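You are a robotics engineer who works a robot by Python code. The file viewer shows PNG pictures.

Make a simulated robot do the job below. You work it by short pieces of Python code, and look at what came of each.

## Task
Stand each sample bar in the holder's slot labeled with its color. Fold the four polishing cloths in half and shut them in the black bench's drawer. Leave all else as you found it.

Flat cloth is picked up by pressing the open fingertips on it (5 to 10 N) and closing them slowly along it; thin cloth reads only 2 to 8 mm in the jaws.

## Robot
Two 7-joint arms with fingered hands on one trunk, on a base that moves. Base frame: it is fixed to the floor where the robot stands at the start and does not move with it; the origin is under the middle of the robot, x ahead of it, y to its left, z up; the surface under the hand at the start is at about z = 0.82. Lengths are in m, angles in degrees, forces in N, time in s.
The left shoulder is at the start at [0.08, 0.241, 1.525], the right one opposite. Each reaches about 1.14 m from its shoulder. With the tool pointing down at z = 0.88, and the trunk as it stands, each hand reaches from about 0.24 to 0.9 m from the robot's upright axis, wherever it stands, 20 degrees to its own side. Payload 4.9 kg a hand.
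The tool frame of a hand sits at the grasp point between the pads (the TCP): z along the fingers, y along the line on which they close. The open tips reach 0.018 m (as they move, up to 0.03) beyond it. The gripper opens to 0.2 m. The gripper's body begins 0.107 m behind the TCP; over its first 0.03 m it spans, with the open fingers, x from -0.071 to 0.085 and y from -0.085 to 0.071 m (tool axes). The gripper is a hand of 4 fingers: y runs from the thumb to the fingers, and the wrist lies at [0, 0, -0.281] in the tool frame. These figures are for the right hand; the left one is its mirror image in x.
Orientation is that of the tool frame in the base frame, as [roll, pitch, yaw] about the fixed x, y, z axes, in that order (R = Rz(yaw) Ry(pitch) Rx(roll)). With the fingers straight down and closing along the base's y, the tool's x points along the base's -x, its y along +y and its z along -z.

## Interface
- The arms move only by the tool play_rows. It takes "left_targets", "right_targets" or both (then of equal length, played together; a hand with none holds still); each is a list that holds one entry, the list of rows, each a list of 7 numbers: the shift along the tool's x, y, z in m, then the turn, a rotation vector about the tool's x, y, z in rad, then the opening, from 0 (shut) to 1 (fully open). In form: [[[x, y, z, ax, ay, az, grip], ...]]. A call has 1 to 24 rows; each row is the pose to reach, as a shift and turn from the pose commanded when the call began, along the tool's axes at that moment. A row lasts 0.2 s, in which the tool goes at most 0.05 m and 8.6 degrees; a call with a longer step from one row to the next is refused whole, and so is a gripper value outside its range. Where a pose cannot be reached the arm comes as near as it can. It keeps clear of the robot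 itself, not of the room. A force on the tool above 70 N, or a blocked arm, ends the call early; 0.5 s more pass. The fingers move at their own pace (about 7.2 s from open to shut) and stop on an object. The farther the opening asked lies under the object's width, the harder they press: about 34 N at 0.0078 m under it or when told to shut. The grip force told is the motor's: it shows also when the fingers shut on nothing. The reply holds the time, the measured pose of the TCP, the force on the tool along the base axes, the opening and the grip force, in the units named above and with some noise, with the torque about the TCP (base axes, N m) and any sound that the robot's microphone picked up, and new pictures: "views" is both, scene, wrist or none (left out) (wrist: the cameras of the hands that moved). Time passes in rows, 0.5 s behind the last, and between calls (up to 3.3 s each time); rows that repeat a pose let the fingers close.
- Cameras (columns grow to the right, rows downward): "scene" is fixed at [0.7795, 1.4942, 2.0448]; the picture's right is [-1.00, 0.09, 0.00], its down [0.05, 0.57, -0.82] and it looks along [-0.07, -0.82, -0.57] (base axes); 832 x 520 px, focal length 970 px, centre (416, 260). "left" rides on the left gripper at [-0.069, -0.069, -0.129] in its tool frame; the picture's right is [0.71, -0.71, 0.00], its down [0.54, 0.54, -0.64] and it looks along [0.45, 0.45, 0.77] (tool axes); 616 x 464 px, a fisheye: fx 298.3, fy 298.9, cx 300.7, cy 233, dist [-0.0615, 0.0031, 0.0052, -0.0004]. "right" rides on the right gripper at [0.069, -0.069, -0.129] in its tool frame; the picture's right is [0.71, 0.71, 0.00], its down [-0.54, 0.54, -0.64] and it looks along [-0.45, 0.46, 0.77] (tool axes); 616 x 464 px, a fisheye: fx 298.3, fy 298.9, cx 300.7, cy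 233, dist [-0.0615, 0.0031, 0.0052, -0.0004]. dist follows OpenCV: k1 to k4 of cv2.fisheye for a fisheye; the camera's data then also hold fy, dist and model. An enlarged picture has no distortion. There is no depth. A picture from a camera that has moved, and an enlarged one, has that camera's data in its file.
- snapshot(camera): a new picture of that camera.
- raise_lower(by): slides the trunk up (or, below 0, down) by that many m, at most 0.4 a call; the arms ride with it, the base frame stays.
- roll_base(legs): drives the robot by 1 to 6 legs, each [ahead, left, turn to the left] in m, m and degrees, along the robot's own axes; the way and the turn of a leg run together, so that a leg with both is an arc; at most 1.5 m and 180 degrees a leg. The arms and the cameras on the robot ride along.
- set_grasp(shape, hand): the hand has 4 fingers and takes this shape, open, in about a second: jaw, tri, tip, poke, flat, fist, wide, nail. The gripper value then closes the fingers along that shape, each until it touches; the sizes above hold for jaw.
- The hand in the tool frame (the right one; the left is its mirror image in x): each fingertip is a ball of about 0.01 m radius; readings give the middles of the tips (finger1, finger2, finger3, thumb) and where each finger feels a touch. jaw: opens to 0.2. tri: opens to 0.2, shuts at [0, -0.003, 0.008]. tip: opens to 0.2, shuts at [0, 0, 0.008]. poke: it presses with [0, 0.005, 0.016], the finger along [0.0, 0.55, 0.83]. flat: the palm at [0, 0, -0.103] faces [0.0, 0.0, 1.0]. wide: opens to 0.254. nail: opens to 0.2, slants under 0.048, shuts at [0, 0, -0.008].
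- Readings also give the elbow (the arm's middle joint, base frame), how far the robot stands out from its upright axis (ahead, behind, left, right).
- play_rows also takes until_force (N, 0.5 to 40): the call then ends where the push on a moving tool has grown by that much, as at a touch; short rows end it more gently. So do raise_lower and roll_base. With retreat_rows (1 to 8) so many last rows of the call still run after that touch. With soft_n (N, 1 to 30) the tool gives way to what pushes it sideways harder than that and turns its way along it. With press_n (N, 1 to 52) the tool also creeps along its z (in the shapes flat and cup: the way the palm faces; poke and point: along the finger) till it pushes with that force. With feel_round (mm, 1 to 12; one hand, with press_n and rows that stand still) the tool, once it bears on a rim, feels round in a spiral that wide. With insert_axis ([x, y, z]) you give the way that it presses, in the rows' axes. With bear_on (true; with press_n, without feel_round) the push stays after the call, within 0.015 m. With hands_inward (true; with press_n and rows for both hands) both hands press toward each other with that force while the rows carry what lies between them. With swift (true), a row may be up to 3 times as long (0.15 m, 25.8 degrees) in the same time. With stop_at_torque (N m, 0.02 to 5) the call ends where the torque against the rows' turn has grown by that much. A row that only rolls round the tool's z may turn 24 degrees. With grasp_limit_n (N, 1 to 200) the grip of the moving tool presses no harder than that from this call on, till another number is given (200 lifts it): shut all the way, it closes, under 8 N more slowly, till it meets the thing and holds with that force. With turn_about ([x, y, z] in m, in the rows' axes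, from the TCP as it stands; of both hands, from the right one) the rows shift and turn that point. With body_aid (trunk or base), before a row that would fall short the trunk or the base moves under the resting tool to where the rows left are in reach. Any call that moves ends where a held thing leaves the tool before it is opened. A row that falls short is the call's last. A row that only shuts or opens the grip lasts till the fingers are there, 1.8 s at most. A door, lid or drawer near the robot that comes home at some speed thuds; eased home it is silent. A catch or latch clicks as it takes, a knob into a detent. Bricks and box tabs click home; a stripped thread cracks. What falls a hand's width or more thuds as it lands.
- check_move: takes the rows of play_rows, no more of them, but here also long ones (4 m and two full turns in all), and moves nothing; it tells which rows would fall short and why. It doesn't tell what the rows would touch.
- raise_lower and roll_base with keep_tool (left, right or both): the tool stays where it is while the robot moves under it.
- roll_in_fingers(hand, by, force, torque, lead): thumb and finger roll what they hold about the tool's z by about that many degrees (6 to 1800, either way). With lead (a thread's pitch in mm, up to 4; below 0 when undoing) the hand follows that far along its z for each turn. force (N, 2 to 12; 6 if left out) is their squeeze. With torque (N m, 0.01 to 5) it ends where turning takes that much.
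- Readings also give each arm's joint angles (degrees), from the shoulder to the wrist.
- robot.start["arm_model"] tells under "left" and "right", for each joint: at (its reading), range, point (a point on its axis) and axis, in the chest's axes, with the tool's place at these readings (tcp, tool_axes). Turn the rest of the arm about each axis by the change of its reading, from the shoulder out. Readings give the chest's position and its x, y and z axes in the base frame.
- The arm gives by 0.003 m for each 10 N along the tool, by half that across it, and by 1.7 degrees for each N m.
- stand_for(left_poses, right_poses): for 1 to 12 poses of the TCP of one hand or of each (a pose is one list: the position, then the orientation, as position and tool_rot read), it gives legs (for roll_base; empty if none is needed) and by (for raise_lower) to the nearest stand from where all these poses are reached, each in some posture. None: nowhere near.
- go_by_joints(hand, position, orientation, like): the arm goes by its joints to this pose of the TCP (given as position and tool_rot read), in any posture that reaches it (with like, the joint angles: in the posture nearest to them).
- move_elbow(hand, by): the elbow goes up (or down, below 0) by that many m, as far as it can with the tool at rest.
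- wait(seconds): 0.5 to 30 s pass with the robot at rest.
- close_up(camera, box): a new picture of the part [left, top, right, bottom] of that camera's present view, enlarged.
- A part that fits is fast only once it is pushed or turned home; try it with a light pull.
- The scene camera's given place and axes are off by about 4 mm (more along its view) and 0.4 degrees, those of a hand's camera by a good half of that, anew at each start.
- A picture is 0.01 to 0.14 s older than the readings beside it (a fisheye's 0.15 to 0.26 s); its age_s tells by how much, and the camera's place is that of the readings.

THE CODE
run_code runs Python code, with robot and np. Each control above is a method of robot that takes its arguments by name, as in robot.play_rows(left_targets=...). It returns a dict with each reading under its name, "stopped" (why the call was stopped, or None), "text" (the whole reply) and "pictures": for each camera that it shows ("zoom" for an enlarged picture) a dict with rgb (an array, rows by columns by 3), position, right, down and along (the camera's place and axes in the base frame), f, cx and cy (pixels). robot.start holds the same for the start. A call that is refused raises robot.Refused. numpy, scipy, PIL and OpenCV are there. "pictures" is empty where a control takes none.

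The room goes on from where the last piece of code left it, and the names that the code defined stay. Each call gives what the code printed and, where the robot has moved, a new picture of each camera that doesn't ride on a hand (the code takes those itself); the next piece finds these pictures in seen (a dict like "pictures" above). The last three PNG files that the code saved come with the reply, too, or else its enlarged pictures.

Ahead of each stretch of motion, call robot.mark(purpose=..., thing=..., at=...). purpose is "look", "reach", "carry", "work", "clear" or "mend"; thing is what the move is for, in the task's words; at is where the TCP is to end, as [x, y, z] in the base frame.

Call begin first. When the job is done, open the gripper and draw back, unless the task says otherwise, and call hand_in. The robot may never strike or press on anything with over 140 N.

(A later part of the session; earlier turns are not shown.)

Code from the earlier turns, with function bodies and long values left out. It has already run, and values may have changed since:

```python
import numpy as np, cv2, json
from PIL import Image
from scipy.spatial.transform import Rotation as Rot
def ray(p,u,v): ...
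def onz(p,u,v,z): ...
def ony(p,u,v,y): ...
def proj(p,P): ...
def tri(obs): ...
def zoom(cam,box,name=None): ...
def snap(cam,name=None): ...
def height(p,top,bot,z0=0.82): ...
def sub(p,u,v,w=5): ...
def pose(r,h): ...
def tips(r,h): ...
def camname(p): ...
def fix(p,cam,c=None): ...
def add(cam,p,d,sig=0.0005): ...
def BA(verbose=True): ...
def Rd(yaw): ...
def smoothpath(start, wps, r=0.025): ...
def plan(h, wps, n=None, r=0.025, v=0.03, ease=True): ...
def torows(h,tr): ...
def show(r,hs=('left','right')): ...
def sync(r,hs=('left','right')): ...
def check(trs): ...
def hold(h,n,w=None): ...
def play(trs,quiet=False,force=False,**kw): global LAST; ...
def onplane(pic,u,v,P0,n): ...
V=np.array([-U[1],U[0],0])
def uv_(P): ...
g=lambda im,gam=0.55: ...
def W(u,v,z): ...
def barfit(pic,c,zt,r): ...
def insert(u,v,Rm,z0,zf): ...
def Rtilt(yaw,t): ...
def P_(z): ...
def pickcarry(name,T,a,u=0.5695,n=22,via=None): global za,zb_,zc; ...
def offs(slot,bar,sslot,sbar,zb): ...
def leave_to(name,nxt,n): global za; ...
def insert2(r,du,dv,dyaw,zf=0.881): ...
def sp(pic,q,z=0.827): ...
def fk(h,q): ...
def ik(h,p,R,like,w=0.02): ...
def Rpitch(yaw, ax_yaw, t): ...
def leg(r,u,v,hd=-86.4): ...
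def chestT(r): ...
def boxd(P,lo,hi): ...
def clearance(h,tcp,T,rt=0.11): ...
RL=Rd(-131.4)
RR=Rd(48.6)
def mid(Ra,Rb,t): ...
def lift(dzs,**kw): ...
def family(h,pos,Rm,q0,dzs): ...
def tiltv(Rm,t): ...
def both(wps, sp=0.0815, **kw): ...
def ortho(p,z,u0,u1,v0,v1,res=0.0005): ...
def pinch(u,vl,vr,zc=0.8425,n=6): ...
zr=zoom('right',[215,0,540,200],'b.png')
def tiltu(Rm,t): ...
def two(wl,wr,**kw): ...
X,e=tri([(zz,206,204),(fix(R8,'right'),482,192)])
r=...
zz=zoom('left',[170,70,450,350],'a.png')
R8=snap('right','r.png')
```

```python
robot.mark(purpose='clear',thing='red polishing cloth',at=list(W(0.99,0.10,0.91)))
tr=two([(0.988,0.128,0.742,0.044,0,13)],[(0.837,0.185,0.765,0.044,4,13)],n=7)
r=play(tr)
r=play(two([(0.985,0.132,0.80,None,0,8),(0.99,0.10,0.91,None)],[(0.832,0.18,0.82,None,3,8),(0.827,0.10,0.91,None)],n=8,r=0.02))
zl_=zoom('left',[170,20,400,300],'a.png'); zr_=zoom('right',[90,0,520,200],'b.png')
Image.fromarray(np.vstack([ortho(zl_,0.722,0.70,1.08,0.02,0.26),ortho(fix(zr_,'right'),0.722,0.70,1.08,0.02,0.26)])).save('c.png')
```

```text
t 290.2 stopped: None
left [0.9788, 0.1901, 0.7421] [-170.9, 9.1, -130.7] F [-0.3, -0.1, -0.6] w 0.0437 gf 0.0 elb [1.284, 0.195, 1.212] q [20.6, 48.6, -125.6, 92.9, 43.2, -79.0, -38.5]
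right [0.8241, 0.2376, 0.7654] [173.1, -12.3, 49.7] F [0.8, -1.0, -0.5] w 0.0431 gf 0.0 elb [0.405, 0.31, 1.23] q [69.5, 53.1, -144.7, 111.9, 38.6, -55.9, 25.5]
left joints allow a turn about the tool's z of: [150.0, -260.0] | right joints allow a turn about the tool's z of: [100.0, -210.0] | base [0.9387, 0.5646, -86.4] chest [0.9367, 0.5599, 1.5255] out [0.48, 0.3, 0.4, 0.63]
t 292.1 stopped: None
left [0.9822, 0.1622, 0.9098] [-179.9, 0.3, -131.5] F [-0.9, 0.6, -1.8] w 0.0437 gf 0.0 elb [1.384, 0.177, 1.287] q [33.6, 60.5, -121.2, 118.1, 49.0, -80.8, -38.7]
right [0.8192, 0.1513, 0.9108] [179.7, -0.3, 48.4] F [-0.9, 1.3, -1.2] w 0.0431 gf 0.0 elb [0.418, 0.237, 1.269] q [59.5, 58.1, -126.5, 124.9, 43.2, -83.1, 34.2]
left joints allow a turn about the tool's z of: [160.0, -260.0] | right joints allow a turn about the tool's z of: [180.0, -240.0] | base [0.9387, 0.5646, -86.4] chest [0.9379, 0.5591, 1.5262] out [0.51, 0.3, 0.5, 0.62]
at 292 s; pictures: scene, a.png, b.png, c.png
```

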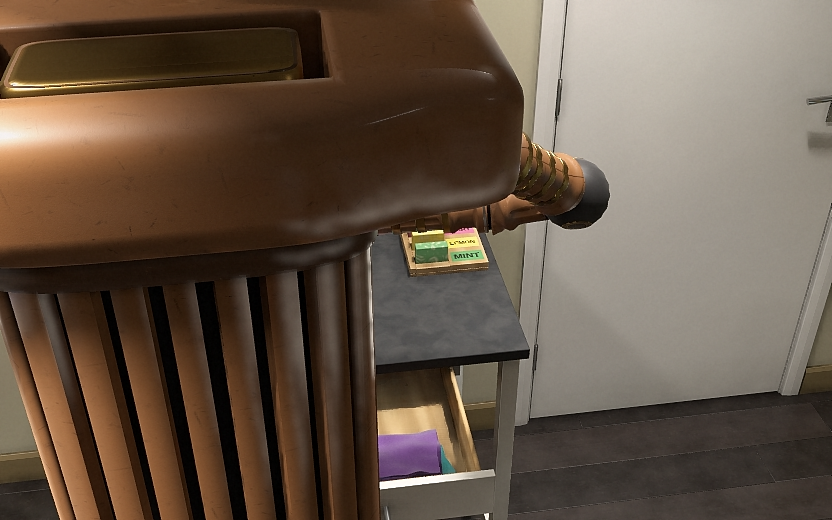

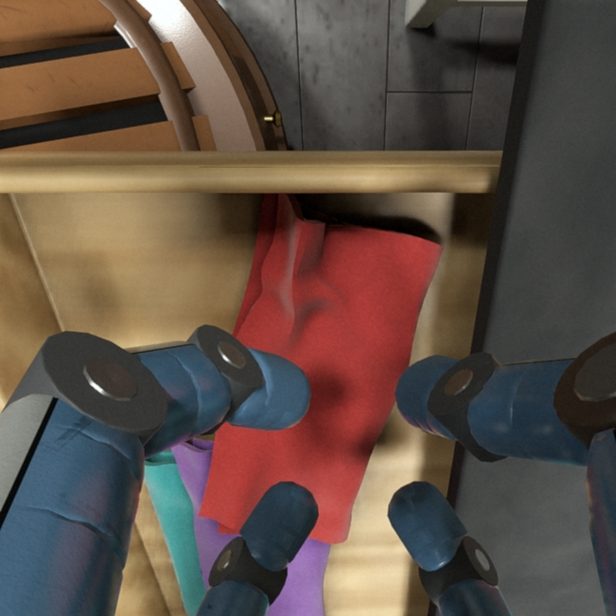

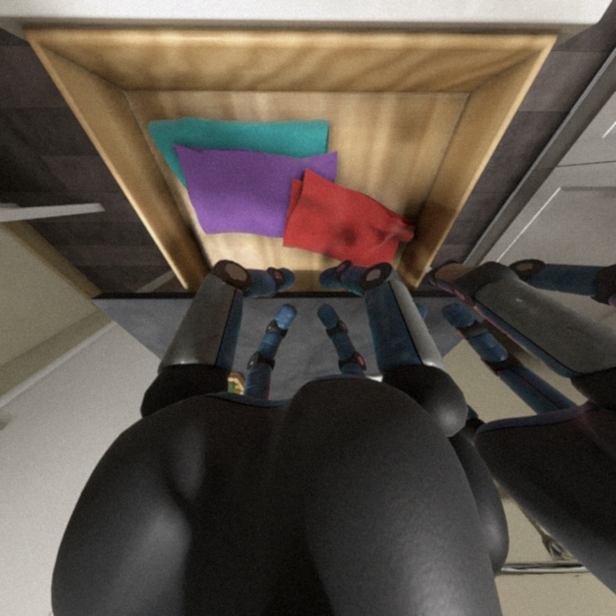

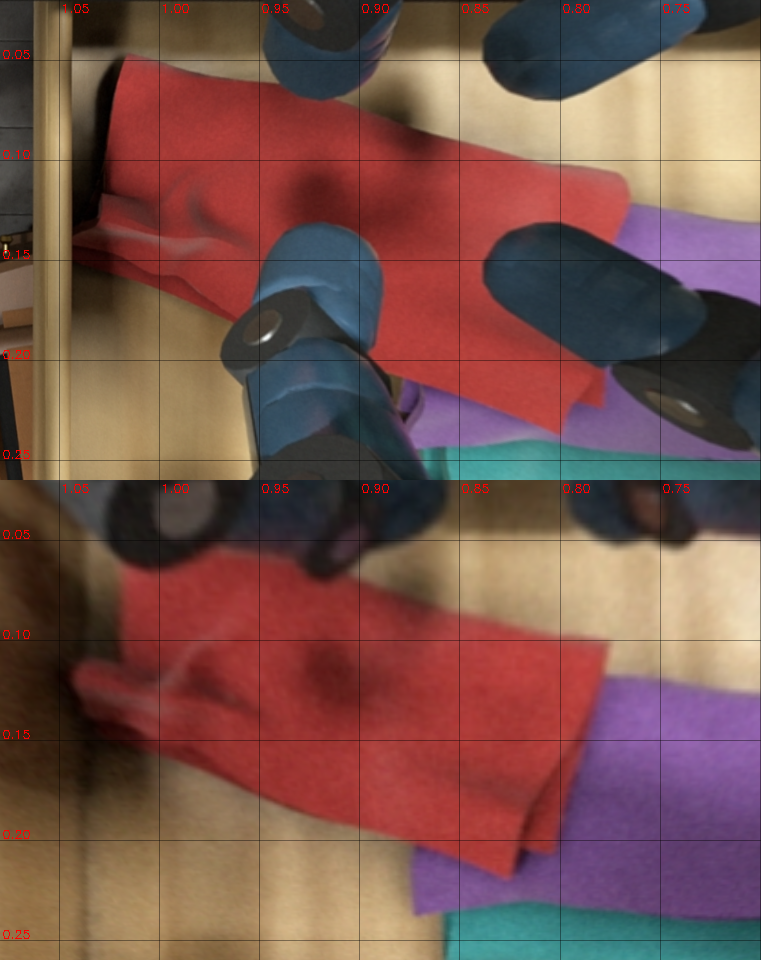

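```python
zr3_=zoom('right',[250,0,520,190],'b.png'); zs=zoom('scene',[370,400,490,500],'c.png'); zl3=zoom('left',[200,170,340,300],'a.png')
X,e=tri([(zl_,200,516),(fix(zr_,'right'),305,168)]);print('red top -u',uv_(X),e)
```

```text
red top -u [0.8262 0.2197 0.7524] [0.003, 0.003]
at 292 s; pictures: b.png, c.png, a.png
```

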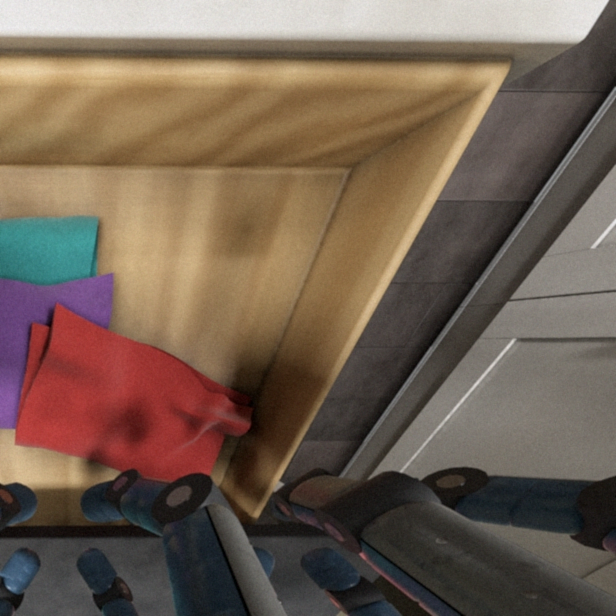

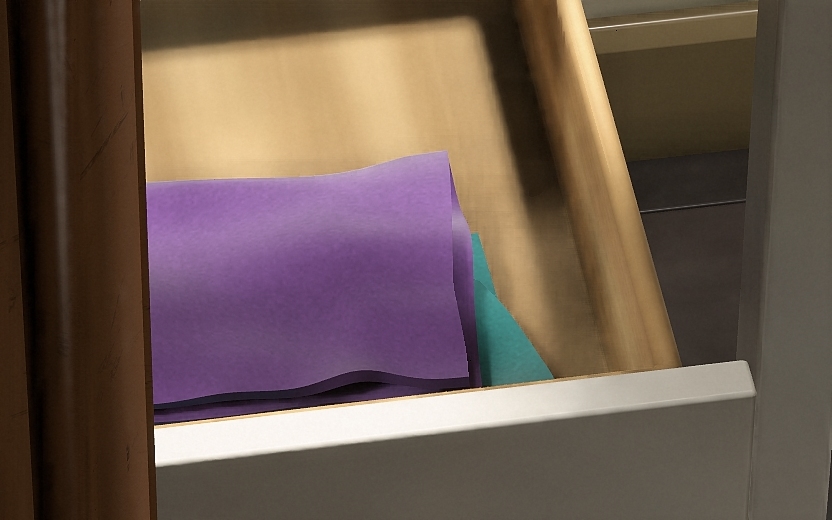

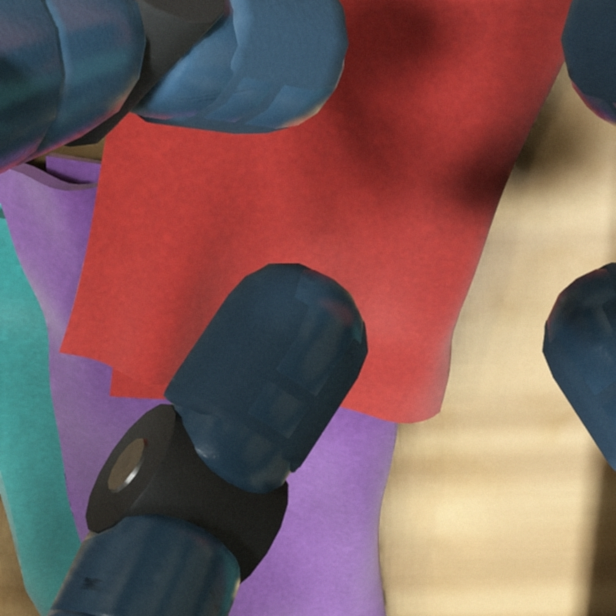

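```python
robot.mark(purpose='reach',thing='cream polishing cloth',at=list(W(1.151,-0.29,0.8425)))
r=play(both([(1.0,-0.08,0.96,None),(1.07,-0.288,0.97,None)],n=16,r=0.08),quiet=True)
r=robot.raise_lower(by=-0.08); sync(r); show(r)
Lp=snap('left','l.png');Rp=snap('right','r.png')
Image.fromarray(np.vstack([ortho(Lp,0.828,0.88,1.24,-0.40,-0.20),ortho(fix(Rp,'right'),0.828,0.88,1.24,-0.40,-0.20)])).save('c.png')
```

```text
t 297.9 stopped: None
left [1.1665, -0.2155, 0.891] [-179.9, 0.1, -131.5] F [-0.3, 0.2, 1.5] w 0.0437 gf 0.0 elb [1.38, 0.121, 1.309] q [29.1, 73.1, -102.5, 68.2, 77.9, -72.4, -92.3]
right [1.0023, -0.2261, 0.892] [179.9, -0.1, 48.4] F [0.8, -0.5, -1.3] w 0.0431 gf 0.2 elb [0.705, 0.058, 1.267] q [9.0, 65.9, -86.4, 56.3, 67.6, -79.3, 3.8]
 | base [0.9386, 0.5645, -86.4] chest [0.9399, 0.5562, 1.4471] out [0.87, 0.3, 0.49, 0.35]
at 298 s; pictures: scene, l.png, r.png, c.png
```

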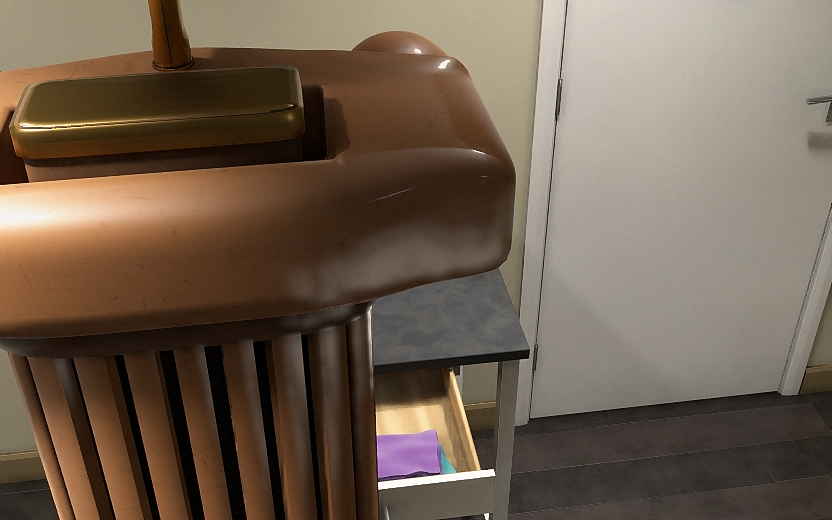

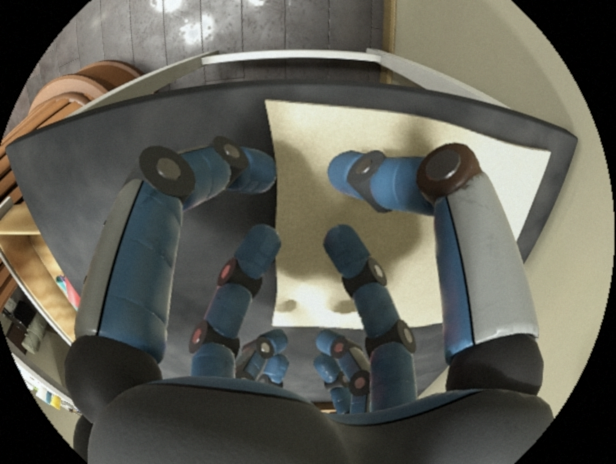

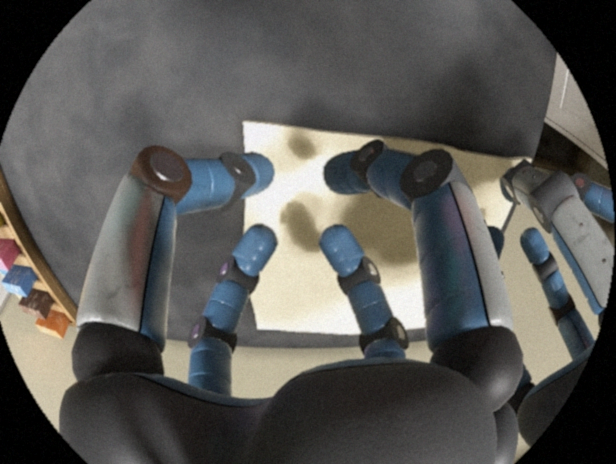

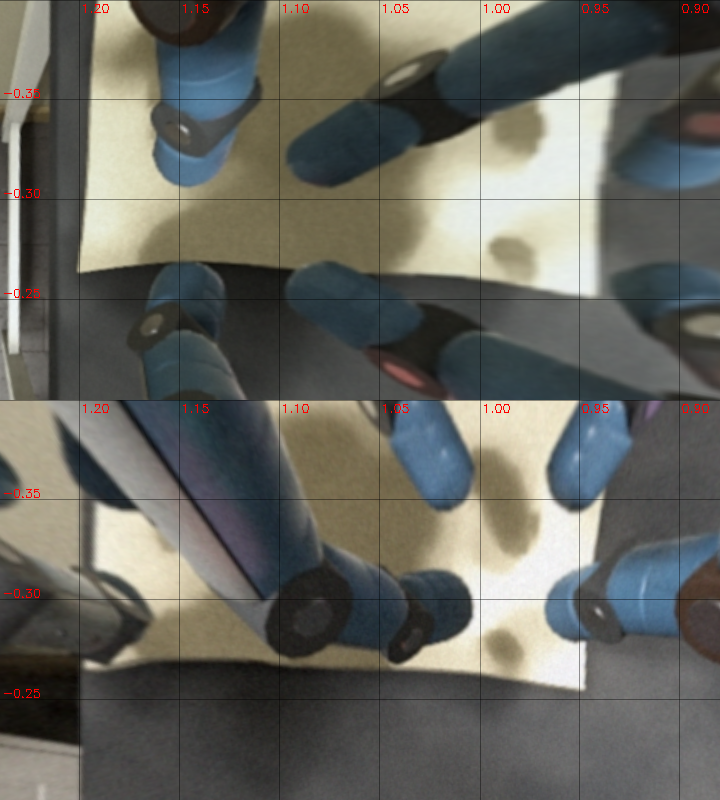

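```python
robot.mark(purpose='work',thing='cream polishing cloth',at=list(W(1.1535,-0.296,0.8425)))
r=pinch(1.072,-0.296,-0.288)
robot.mark(purpose='carry',thing='cream polishing cloth',at=list(W(0.83,0.2,0.77)))
r=robot.raise_lower(by=0.09); sync(r); show(r)
snap('left','l.png');snap('right','r.png')
```

```text
press 0.8419 0.8398 [-1.9, 1.3, 8.4] [0.6, 1.1, 3.3]
press 0.8419 0.8405 [-2.0, 1.9, 8.6] [1.4, 2.2, 7.2]
t 305.2 stopped: None
left [1.1704, -0.2234, 0.841] [-179.7, 0.1, -131.5] F [0.8, 0.3, 6.6] w 0.0126 gf 24.3 elb [1.354, 0.12, 1.279] q [26.1, 69.0, -102.1, 59.9, 76.3, -69.4, -96.4]
right [1.0077, -0.2255, 0.8377] [-180.0, -0.1, 48.4] F [-1.0, 3.1, 8.1] w 0.028 gf 25.0 elb [0.7371, 0.07, 1.245] q [4.6, 62.6, -85.3, 47.3, 66.3, -74.8, -0.1]
left_mean force: [0.71, -0.16, 5.35] | right_mean force: [-1.22, 3.26, 8.3] | left joints allow a turn about the tool's z of: [70.0, -280.0] | right joints allow a turn about the tool's z of: [180.0, -170.0] | base [0.9387, 0.5646, -86.4] chest [0.9397, 0.5582, 1.4472] out [0.87, 0.3, 0.47, 0.32]
t 306.9 stopped: None
left [1.1699, -0.2239, 0.9263] [-179.9, 0.1, -131.5] F [-0.3, 1.0, -0.2] w 0.0124 gf 24.7 elb [1.353, 0.121, 1.366] q [26.1, 68.7, -102.0, 59.8, 76.2, -69.3, -96.6]
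right [1.0076, -0.2253, 0.9231] [-180.0, -0.1, 48.4] F [0.2, -1.4, -1.0] w 0.0266 gf 25.6 elb [0.736, 0.071, 1.333] q [4.8, 62.4, -85.5, 47.6, 66.1, -74.6, 0.1]
 | base [0.9387, 0.5646, -86.4] chest [0.9401, 0.5556, 1.5367] out [0.88, 0.3, 0.47, 0.32]
at 307 s; pictures: scene, l.png, r.png
```

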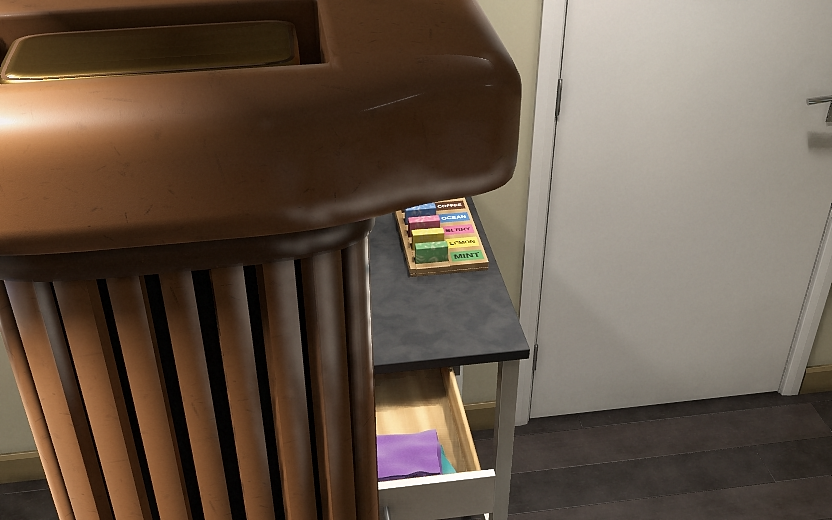

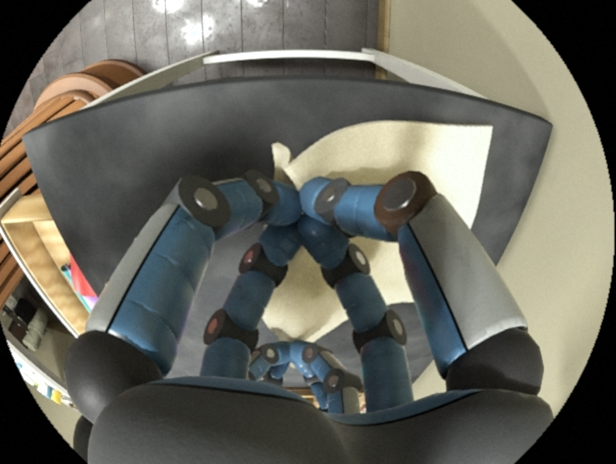

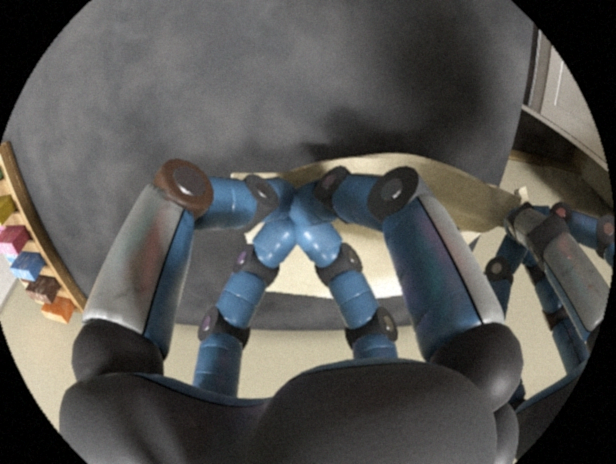

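```python
r=play(both([(1.065,-0.25,1.04,None),(0.98,-0.03,1.085,None)],sp=0.080,n=14,r=0.06),quiet=True)
r=robot.roll_base(legs=[leg(r,0.785,0.525)]); sync(r); show(r)
r=play(both([(0.75,0.12,1.07,None,7),(0.742,0.268,0.992,None,14)],sp=0.080,n=14,r=0.06))
R8=snap('right','r.png'); zz=zoom('left',[170,40,450,320],'a.png')
```

```text
t 312.8 stopped: None
left [0.8693, 0.0458, 1.0872] [179.8, 0.0, -131.2] F [1.0, -0.9, 1.4] w 0.0124 gf 25.1 elb [1.266, 0.168, 1.421] q [40.2, 76.4, -104.4, 120.0, 70.9, -84.6, -52.3]
right [0.7085, 0.0356, 1.0859] [179.9, -0.3, 48.7] F [0.2, 1.0, -1.2] w 0.0266 gf 24.9 elb [0.308, 0.142, 1.324] q [41.1, 62.0, -95.5, 119.3, 62.7, -98.7, 32.2]
 | base [0.7516, 0.5736, -86.3] chest [0.7495, 0.5666, 1.5366] out [0.61, 0.3, 0.56, 0.55]
t 317.2 stopped: None
left [0.8061, 0.3194, 0.9912] [170.1, 9.7, -132.2] F [-0.7, -0.8, 2.4] w 0.0122 gf 25.3 elb [1.219, 0.195, 1.304] q [36.9, 61.7, -124.0, 133.8, 60.1, -84.7, -29.4]
right [0.6465, 0.3088, 0.991] [-170.1, -9.7, 47.7] F [-0.2, 0.1, -0.8] w 0.0265 gf 24.8 elb [0.236, 0.248, 1.271] q [59.1, 57.0, -128.9, 138.7, 54.5, -93.4, 45.7]
left joints allow a turn about the tool's z of: [170.0, -220.0] | right joints allow a turn about the tool's z of: [140.0, -250.0] | base [0.7519, 0.5736, -86.2] chest [0.7509, 0.5686, 1.5362] out [0.5, 0.3, 0.52, 0.61]
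at 318 s; pictures: scene, r.png, a.png
```

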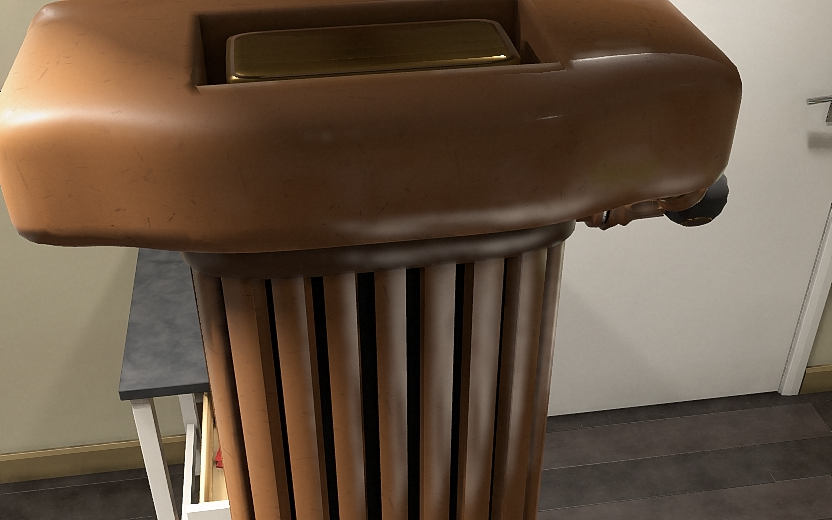

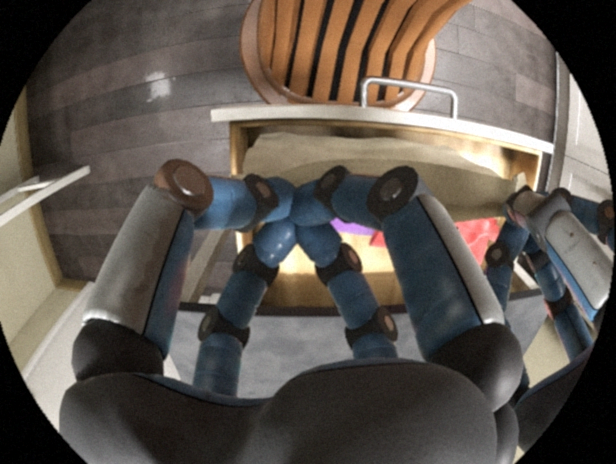

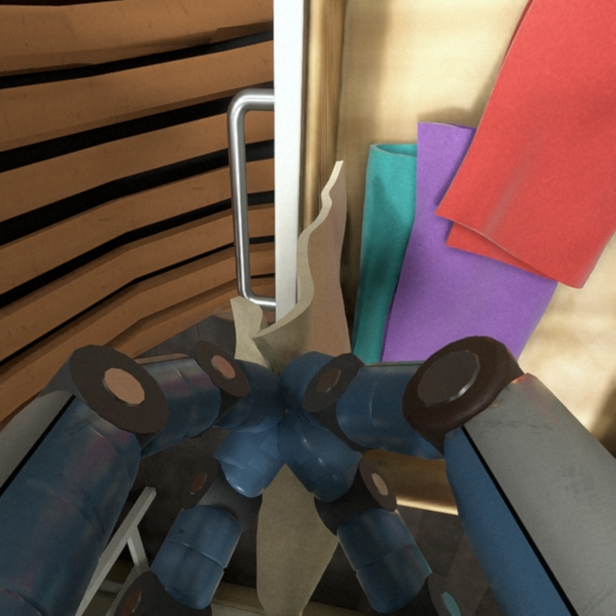

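```python
print([uv_(onz(zz,342,160,z)).round(3) for z in (0.76,0.78)],[uv_(onz(fix(R8,'right'),*q,0.77)).round(3) for q in [(262,134),(350,137)]])
r=play(both([(0.742,0.232,0.990,None,12),(0.742,0.226,0.957,None,11),(0.742,0.175,0.926,None,5),(0.742,0.14,0.885,None,0)],sp=0.080,n=15,r=[0.012,0.012,0.03]))
R8=snap('right','r.png'); zz=zoom('left',[150,40,430,320],'a.png'); zr=zoom('right',[200,0,540,200],'b.png')
```

```text
[array([0.863, 0.286, 0.76 ]), array([0.867, 0.283, 0.78 ])] [array([0.618, 0.285, 0.77 ]), array([0.727, 0.282, 0.77 ])]
t 321.9 stopped: None
left [0.8137, 0.191, 0.8844] [179.8, -0.3, -131.5] F [-0.9, 0.8, 1.0] w 0.0122 gf 24.7 elb [1.209, 0.194, 1.297] q [35.4, 61.0, -127.7, 117.6, 45.2, -75.3, -36.7]
right [0.6542, 0.1812, 0.8849] [180.0, 0.2, 48.7] F [0.8, 1.8, -0.7] w 0.0264 gf 25.3 elb [0.254, 0.238, 1.261] q [56.0, 55.5, -130.0, 121.8, 39.3, -81.4, 37.8]
left joints allow a turn about the tool's z of: [160.0, -260.0] | right joints allow a turn about the tool's z of: [170.0, -240.0] | base [0.7519, 0.5736, -86.2] chest [0.7508, 0.5681, 1.5362] out [0.5, 0.3, 0.51, 0.59]
at 322 s; pictures: scene, r.png, a.png, b.png
```

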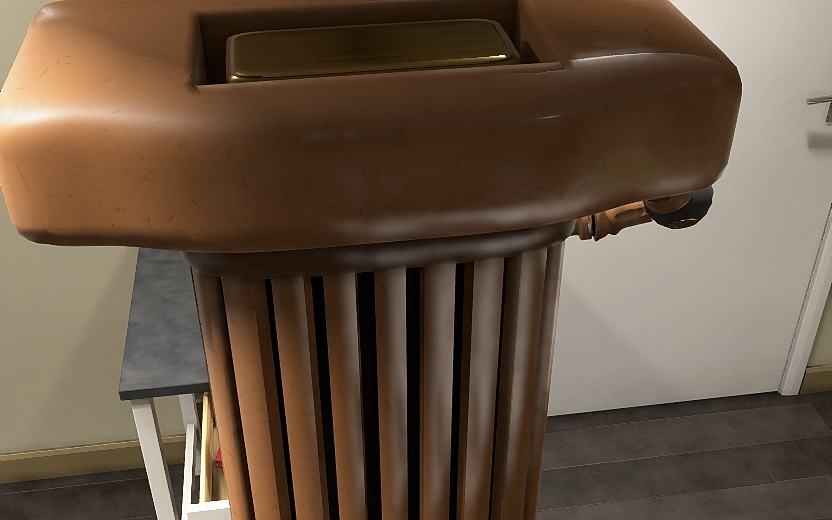

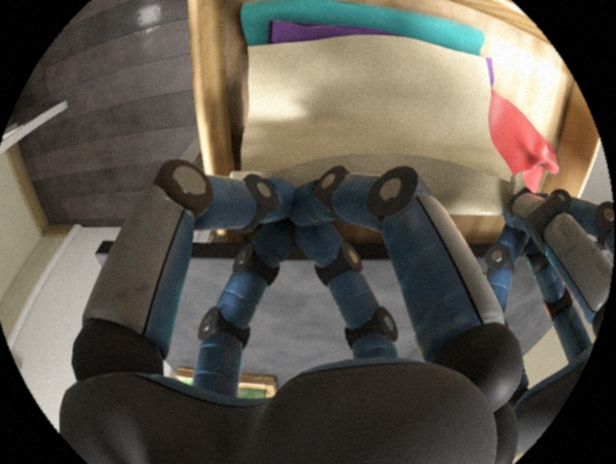

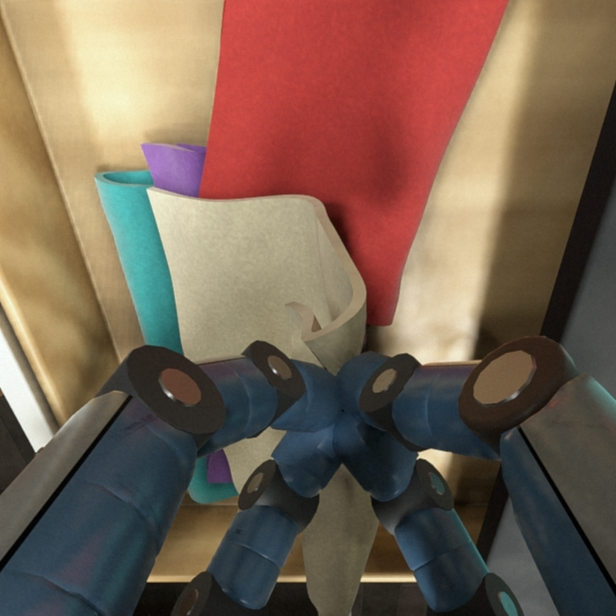

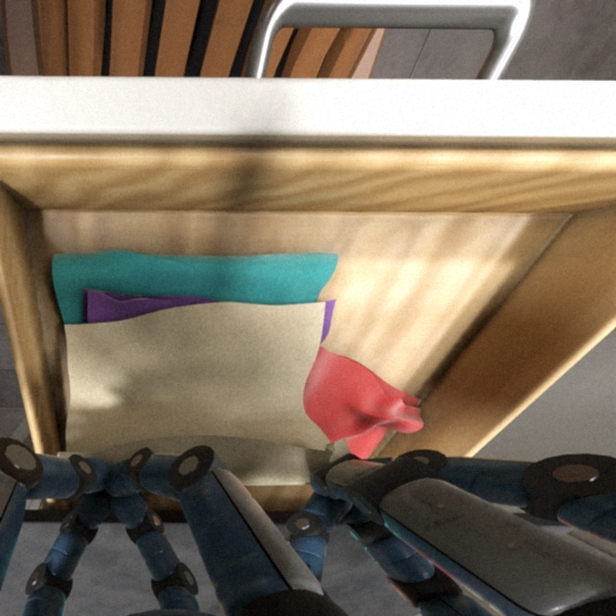

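```python
X,e=tri([(zz,148,189),(fix(zr,'right'),326,302)]);print('tail +u',uv_(X),e)
for z in (0.725,0.735,0.745): print(z,[uv_(onz(fix(zr,'right'),*q,z)).round(3) for q in [(64,325),(220,301),(326,302)]])
```

```text
tail +u [0.8605 0.2404 0.7291] [0.0022, 0.0022]
0.725 [array([0.615, 0.22 , 0.725]), array([0.763, 0.239, 0.725]), array([0.862, 0.238, 0.725])]
0.735 [array([0.616, 0.22 , 0.735]), array([0.76 , 0.239, 0.735]), array([0.855, 0.238, 0.735])]
0.745 [array([0.618, 0.221, 0.745]), array([0.756, 0.238, 0.745]), array([0.849, 0.238, 0.745])]
at 322 s; pictures: none, as the robot has not moved
```

```python
robot.mark(purpose='work',thing='cream polishing cloth',at=list(W(0.820,0.211,0.777)))
sync(r)
r=play(two([(0.821,0.137,0.842,None,0),(0.820,0.182,0.808,None,3),(0.820,0.216,0.798,None,6)],[(0.661,0.125,0.832,None,0),(0.660,0.165,0.796,None,3),(0.660,0.196,0.785,None,6)],n=12,r=0.025))
R8=snap('right','r.png'); zz=zoom('left',[170,70,450,350],'a.png'); zr=zoom('right',[190,90,410,290],'b.png')
```

```text
t 324.9 stopped: None
left [0.8052, 0.2677, 0.7983] [175.7, 4.3, -131.3] F [-0.8, -0.4, 0.3] w 0.0124 gf 25.4 elb [1.186, 0.223, 1.246] q [35.0, 53.4, -134.9, 109.8, 43.2, -69.8, -36.7]
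right [0.6465, 0.2369, 0.7841] [-175.6, -4.5, 48.5] F [0.7, 0.5, -1.2] w 0.0264 gf 25.0 elb [0.271, 0.265, 1.227] q [57.3, 50.2, -138.1, 110.4, 39.0, -72.7, 34.5]
left joints allow a turn about the tool's z of: [160.0, -250.0] | right joints allow a turn about the tool's z of: [170.0, -230.0] | base [0.7519, 0.5736, -86.2] chest [0.7508, 0.5687, 1.5362] out [0.46, 0.3, 0.49, 0.57]
at 325 s; pictures: scene, r.png, a.png, b.png
```

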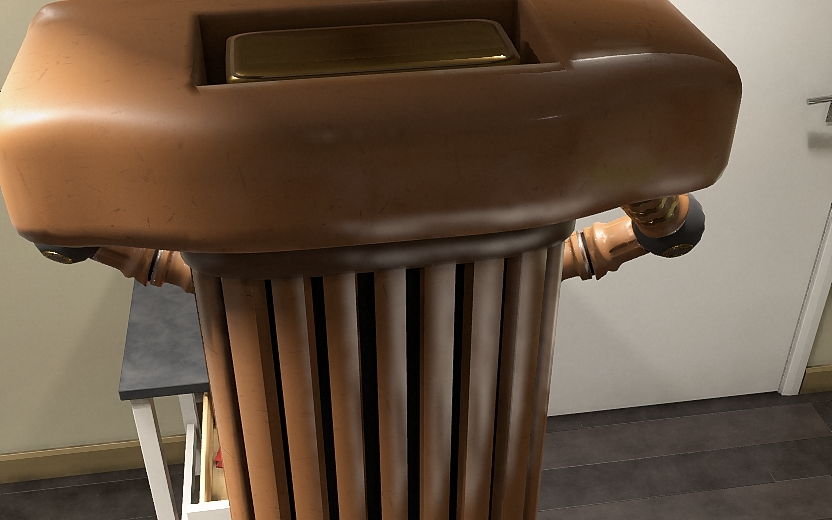

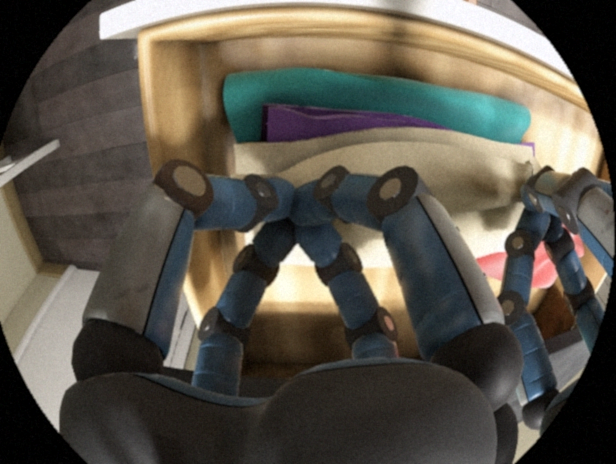

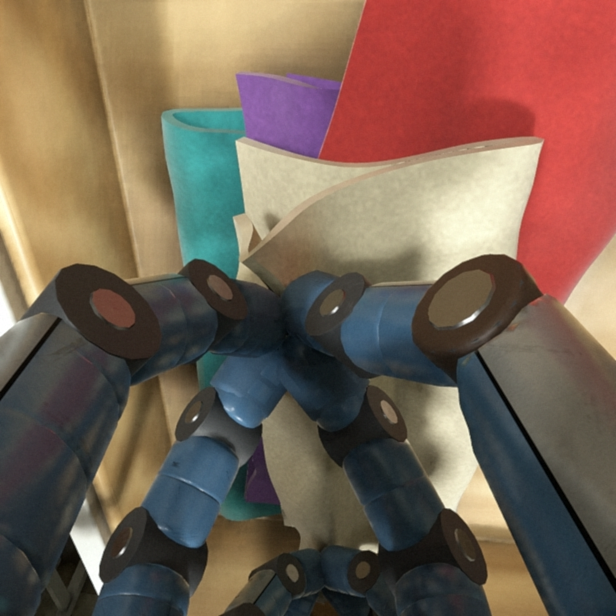

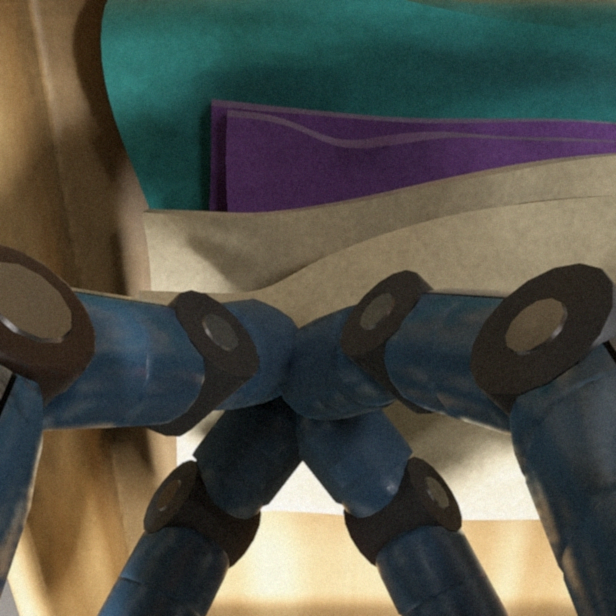

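```python
r=play(two([(0.821,0.212,0.772,None,5)],[(0.660,0.194,0.760,None,5)],n=5),until_force=5)
zz=zoom('left',[170,70,450,350],'a.png')
robot.mark(purpose='clear',thing='cream polishing cloth',at=list(W(0.85,0.12,0.92)))
r=play({h:hold(h,2,0.044) for h in('left','right')},quiet=True)
r=play(two([(0.822,0.208,0.82,None,4),(0.87,0.11,0.925,None)],[(0.661,0.19,0.81,None,4),(0.69,0.11,0.925,None)],n=8,r=0.02))
zl_=zoom('left',[150,50,370,290]); zr_=zoom('right',[185,0,485,190],'b.png')
Image.fromarray(np.vstack([ortho(zl_,0.745,0.57,0.95,0.07,0.31),ortho(fix(zr_,'right'),0.745,0.57,0.95,0.07,0.31)])).save('c.png')
```

```text
t 326.6 stopped: None
left [0.8061, 0.2645, 0.7722] [176.7, 4.0, -131.2] F [-0.7, 0.2, 3.5] w 0.0121 gf 25.0 elb [1.177, 0.227, 1.236] q [34.2, 51.8, -135.7, 106.0, 41.6, -68.0, -37.1]
right [0.6465, 0.2357, 0.7598] [-176.3, -3.5, 48.5] F [0.2, 0.4, 1.1] w 0.025 gf 25.1 elb [0.278, 0.269, 1.218] q [57.0, 48.8, -139.3, 107.2, 36.6, -70.5, 34.5]
left joints allow a turn about the tool's z of: [160.0, -250.0] | right joints allow a turn about the tool's z of: [170.0, -230.0] | base [0.7519, 0.5736, -86.2] chest [0.7506, 0.5688, 1.5362] out [0.46, 0.3, 0.48, 0.57]
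t 330.6 stopped: None
left [0.8616, 0.1653, 0.9252] [-179.9, 0.2, -131.1] F [0.0, 0.7, -0.3] w 0.0432 gf 0.0 elb [1.252, 0.194, 1.344] q [40.2, 67.6, -126.6, 121.8, 50.3, -74.7, -39.9]
right [0.6822, 0.153, 0.9248] [-179.9, -0.1, 48.6] F [-0.7, -1.4, 0.6] w 0.0426 gf 0.2 elb [0.275, 0.214, 1.265] q [51.4, 55.5, -122.0, 122.1, 44.4, -86.1, 37.5]
left joints allow a turn about the tool's z of: [160.0, -270.0] | right joints allow a turn about the tool's z of: [180.0, -240.0] | base [0.7519, 0.5736, -86.2] chest [0.7514, 0.5676, 1.5364] out [0.51, 0.3, 0.56, 0.57]
at 331 s; pictures: scene, a.png, b.png, c.png
```

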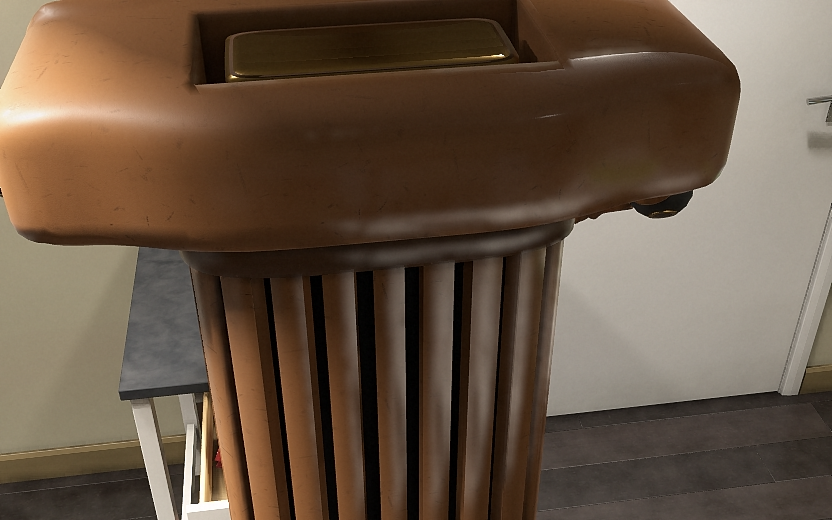

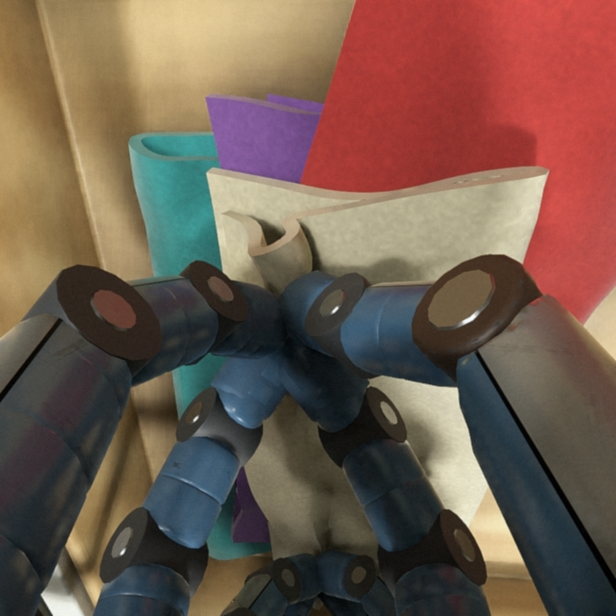

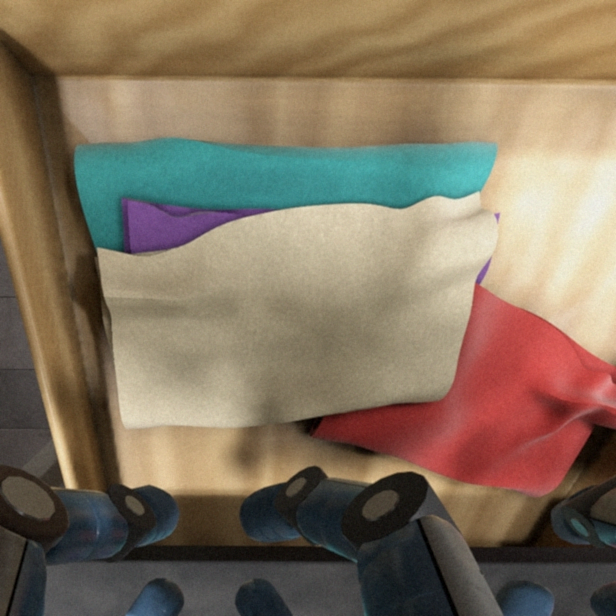

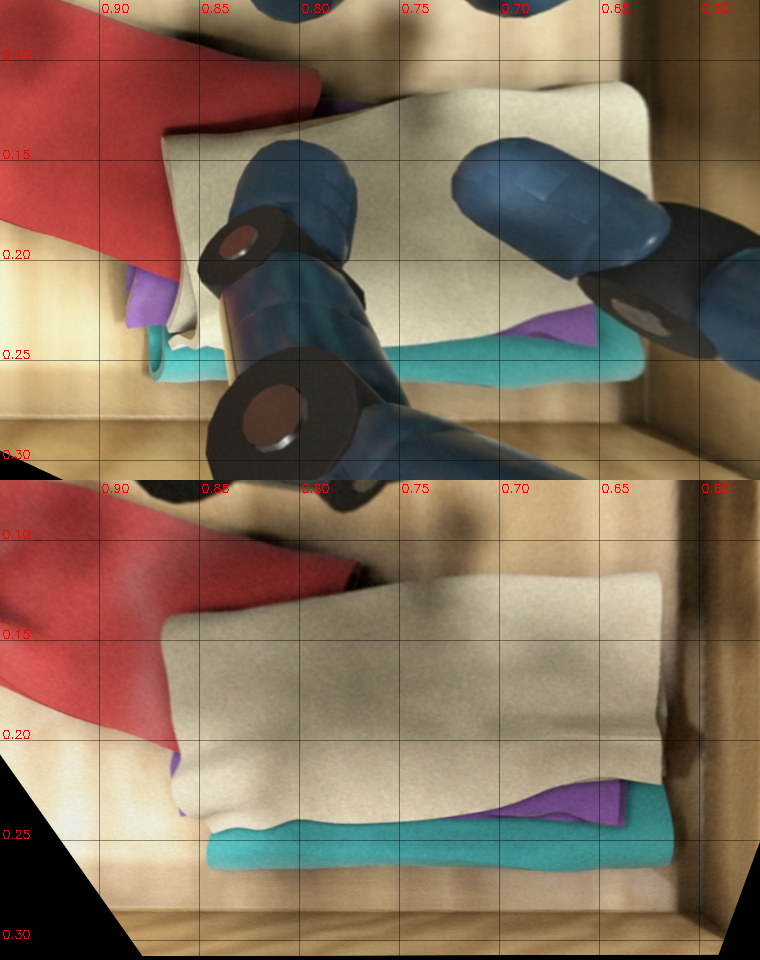

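```python
Image.fromarray(zl_['rgb']).save('a.png')
robot.mark(purpose='reach',thing="black bench's drawer",at=list(W(0.95,0.345,0.74)))
r=robot.roll_base(legs=[leg(r,0.735,0.69)]); sync(r); show(r)
print(uv_(pose(r,'left')[0]),uv_(pose(r,'right')[0]))
RC=Rpitch(-131.4,-86.4,68)
trA=plan('left',[(W(0.93,0.36,0.90),mid(RL,RC,0.45),0.0),(W(0.95,0.385,0.80),mid(RL,RC,0.85),0.0),(W(0.95,0.36,0.742),RC,0.0)],n=18,r=0.04)
check({'left':trA})
check({'left':trA+[(W(0.95,v,0.742),RC,0) for v in (0.3,0.24,0.18,0.12,0.08,0.04)]})
R9=snap('right','r.png');L9=snap('left','l.png')
```

```text
t 332.0 stopped: None
left [0.7958, 0.329, 0.9265] [-179.6, 0.1, -131.4] F [-0.3, 2.4, 2.0] w 0.0432 gf 0.0 elb [1.187, 0.353, 1.344] q [40.0, 67.7, -126.4, 121.3, 50.6, -74.6, -40.2]
right [0.6162, 0.3182, 0.9251] [179.8, 0.0, 48.3] F [1.0, 2.0, -0.6] w 0.0426 gf 0.1 elb [0.212, 0.3791, 1.265] q [51.3, 55.5, -121.8, 121.6, 44.5, -85.8, 37.2]
 | base [0.6901, 0.737, -86.3] chest [0.6861, 0.7381, 1.5365] out [0.5, 0.3, 0.56, 0.57]
[0.8149 0.2784 0.9265] [0.635  0.2789 0.9251]
left hand would fall short: row 7, 8, 9, 10, 11, 12, 13, 14, 15, 16, 17, 18 (row 7: joint 3 at its end (1 is at the shoulder); short by 0.024 m and 5.0 degrees; another posture of the arm reaches the last pose; with body_aid the robot looks for a place from which the rows are in reach)
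left fingertips at the last pose, as now bent (base frame): [[0.949, 0.42, 0.717], [0.905, 0.417, 0.718], [0.906, 0.399, 0.759], [0.95, 0.403, 0.758]]
left hand would fall short: row 7, 8, 9, 10, 11, 12, 13, 14, 15, 16, 17, 18, 19, 20, 21, 22, 23, 24 (row 7: joint 3 at its end (1 is at the shoulder); short by 0.024 m and 5.0 degrees; another posture of the arm reaches the last pose; with body_aid the robot looks for a place from which the rows are in reach)
left fingertips at the last pose, as now bent (base frame): [[0.97, 0.101, 0.717], [0.925, 0.097, 0.717], [0.926, 0.08, 0.758], [0.97, 0.084, 0.758]]
at 332 s; pictures: scene, a.png, r.png, l.png
```

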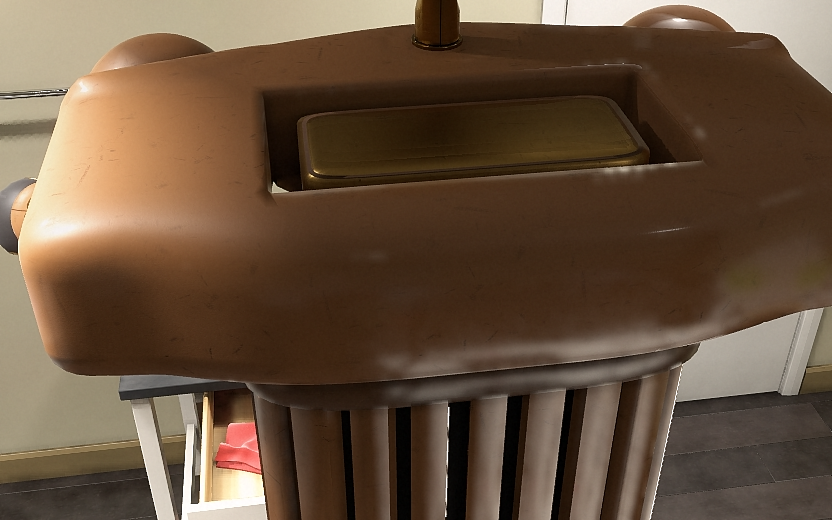

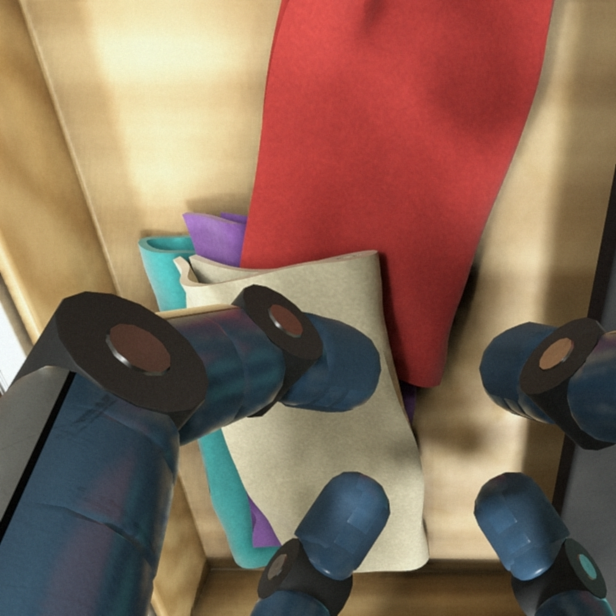

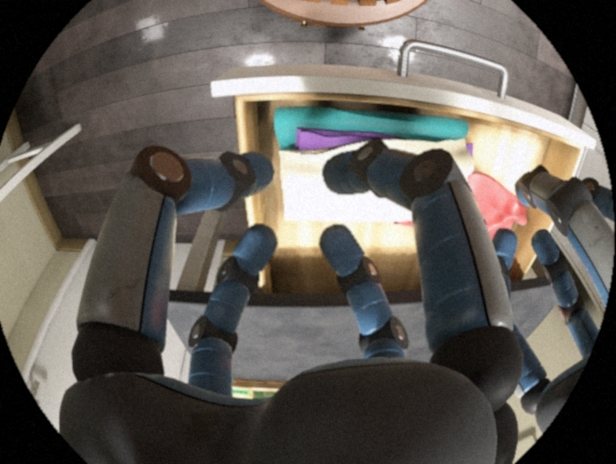

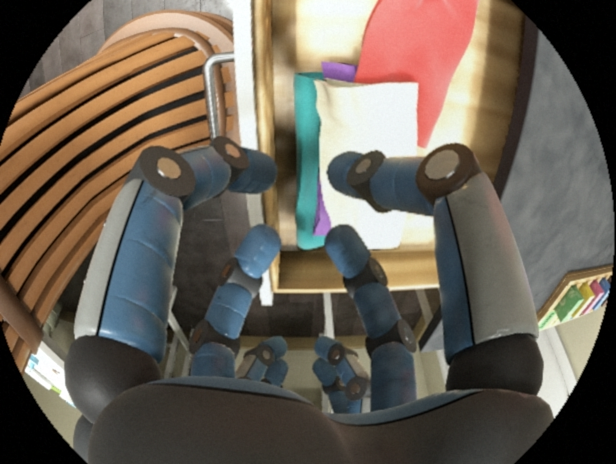

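```python
def RP_(t): return Rpitch(-131.4,-86.4,t)
for u in (0.95,1.0):
  for t in (15,25,35,45):
    tr=plan('left',[(W(u-0.01,0.36,0.88),RP_(t*0.7),0.0),(W(u,0.365,0.755),RP_(t),0.0)],n=8,r=0.04)+[(W(u,v,z),RP_(tt),0) for v,z,tt in ((0.33,0.755,t+2),(0.28,0.752,t+(65-t)*0.25),(0.22,0.748,t+(65-t)*0.55),(0.16,0.744,t+(65-t)*0.85),(0.10,0.74,65),(0.04,0.74,65))]
    print(u,t,robot.check_move(left_targets=[torows('left',tr)])['text'].split('\n')[0][:150])
zoom('scene',[190,390,290,490],'a.png')
```

```text
0.95 15 left hand would fall short: row 5, 6, 7, 8, 9, 10, 11, 12, 13, 14 (row 5: joint 3 at its end (1 is at the shoulder); short by 0.027 m and 1.0 degrees;
0.95 25 left hand would fall short: row 4, 5, 6, 7, 8, 9, 10, 11, 12, 13, 14 (row 4: joint 3 at its end (1 is at the shoulder); short by 0.012 m and 1.0 degre
0.95 35 left hand would fall short: row 4, 5, 6, 7, 8, 9, 10, 11, 12, 13, 14 (row 4: joint 3 at its end (1 is at the shoulder); short by 0.029 m and 5.0 degre
0.95 45 left hand would fall short: row 4, 5, 6, 7, 8, 9, 10, 11, 12, 13, 14 (row 4: joint 3 at its end (1 is at the shoulder); short by 0.038 m and 8.0 degre
1.0 15 left hand would fall short: row 5, 6, 7, 8, 9, 10, 11, 12, 13, 14 (row 5: joint 3 at its end (1 is at the shoulder); short by 0.021 m and 1.0 degrees;
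1.0 25 left hand would fall short: row 4, 5, 6, 7, 8, 9, 10, 11, 12, 13, 14 (row 4: joint 3 at its end (1 is at the shoulder); short by 0.004 m and 0.0 degre
1.0 35 left hand would fall short: row 4, 5, 6, 7, 8, 9, 10, 11, 12, 13, 14 (row 4: joint 3 at its end (1 is at the shoulder); short by 0.026 m and 3.0 degre
1.0 45 left hand would fall short: row 4, 5, 6, 7, 8, 9, 10, 11, 12, 13, 14 (row 4: joint 3 at its end (1 is at the shoulder); short by 0.044 m and 7.0 degre
at 332 s; pictures: scene, a.png
```

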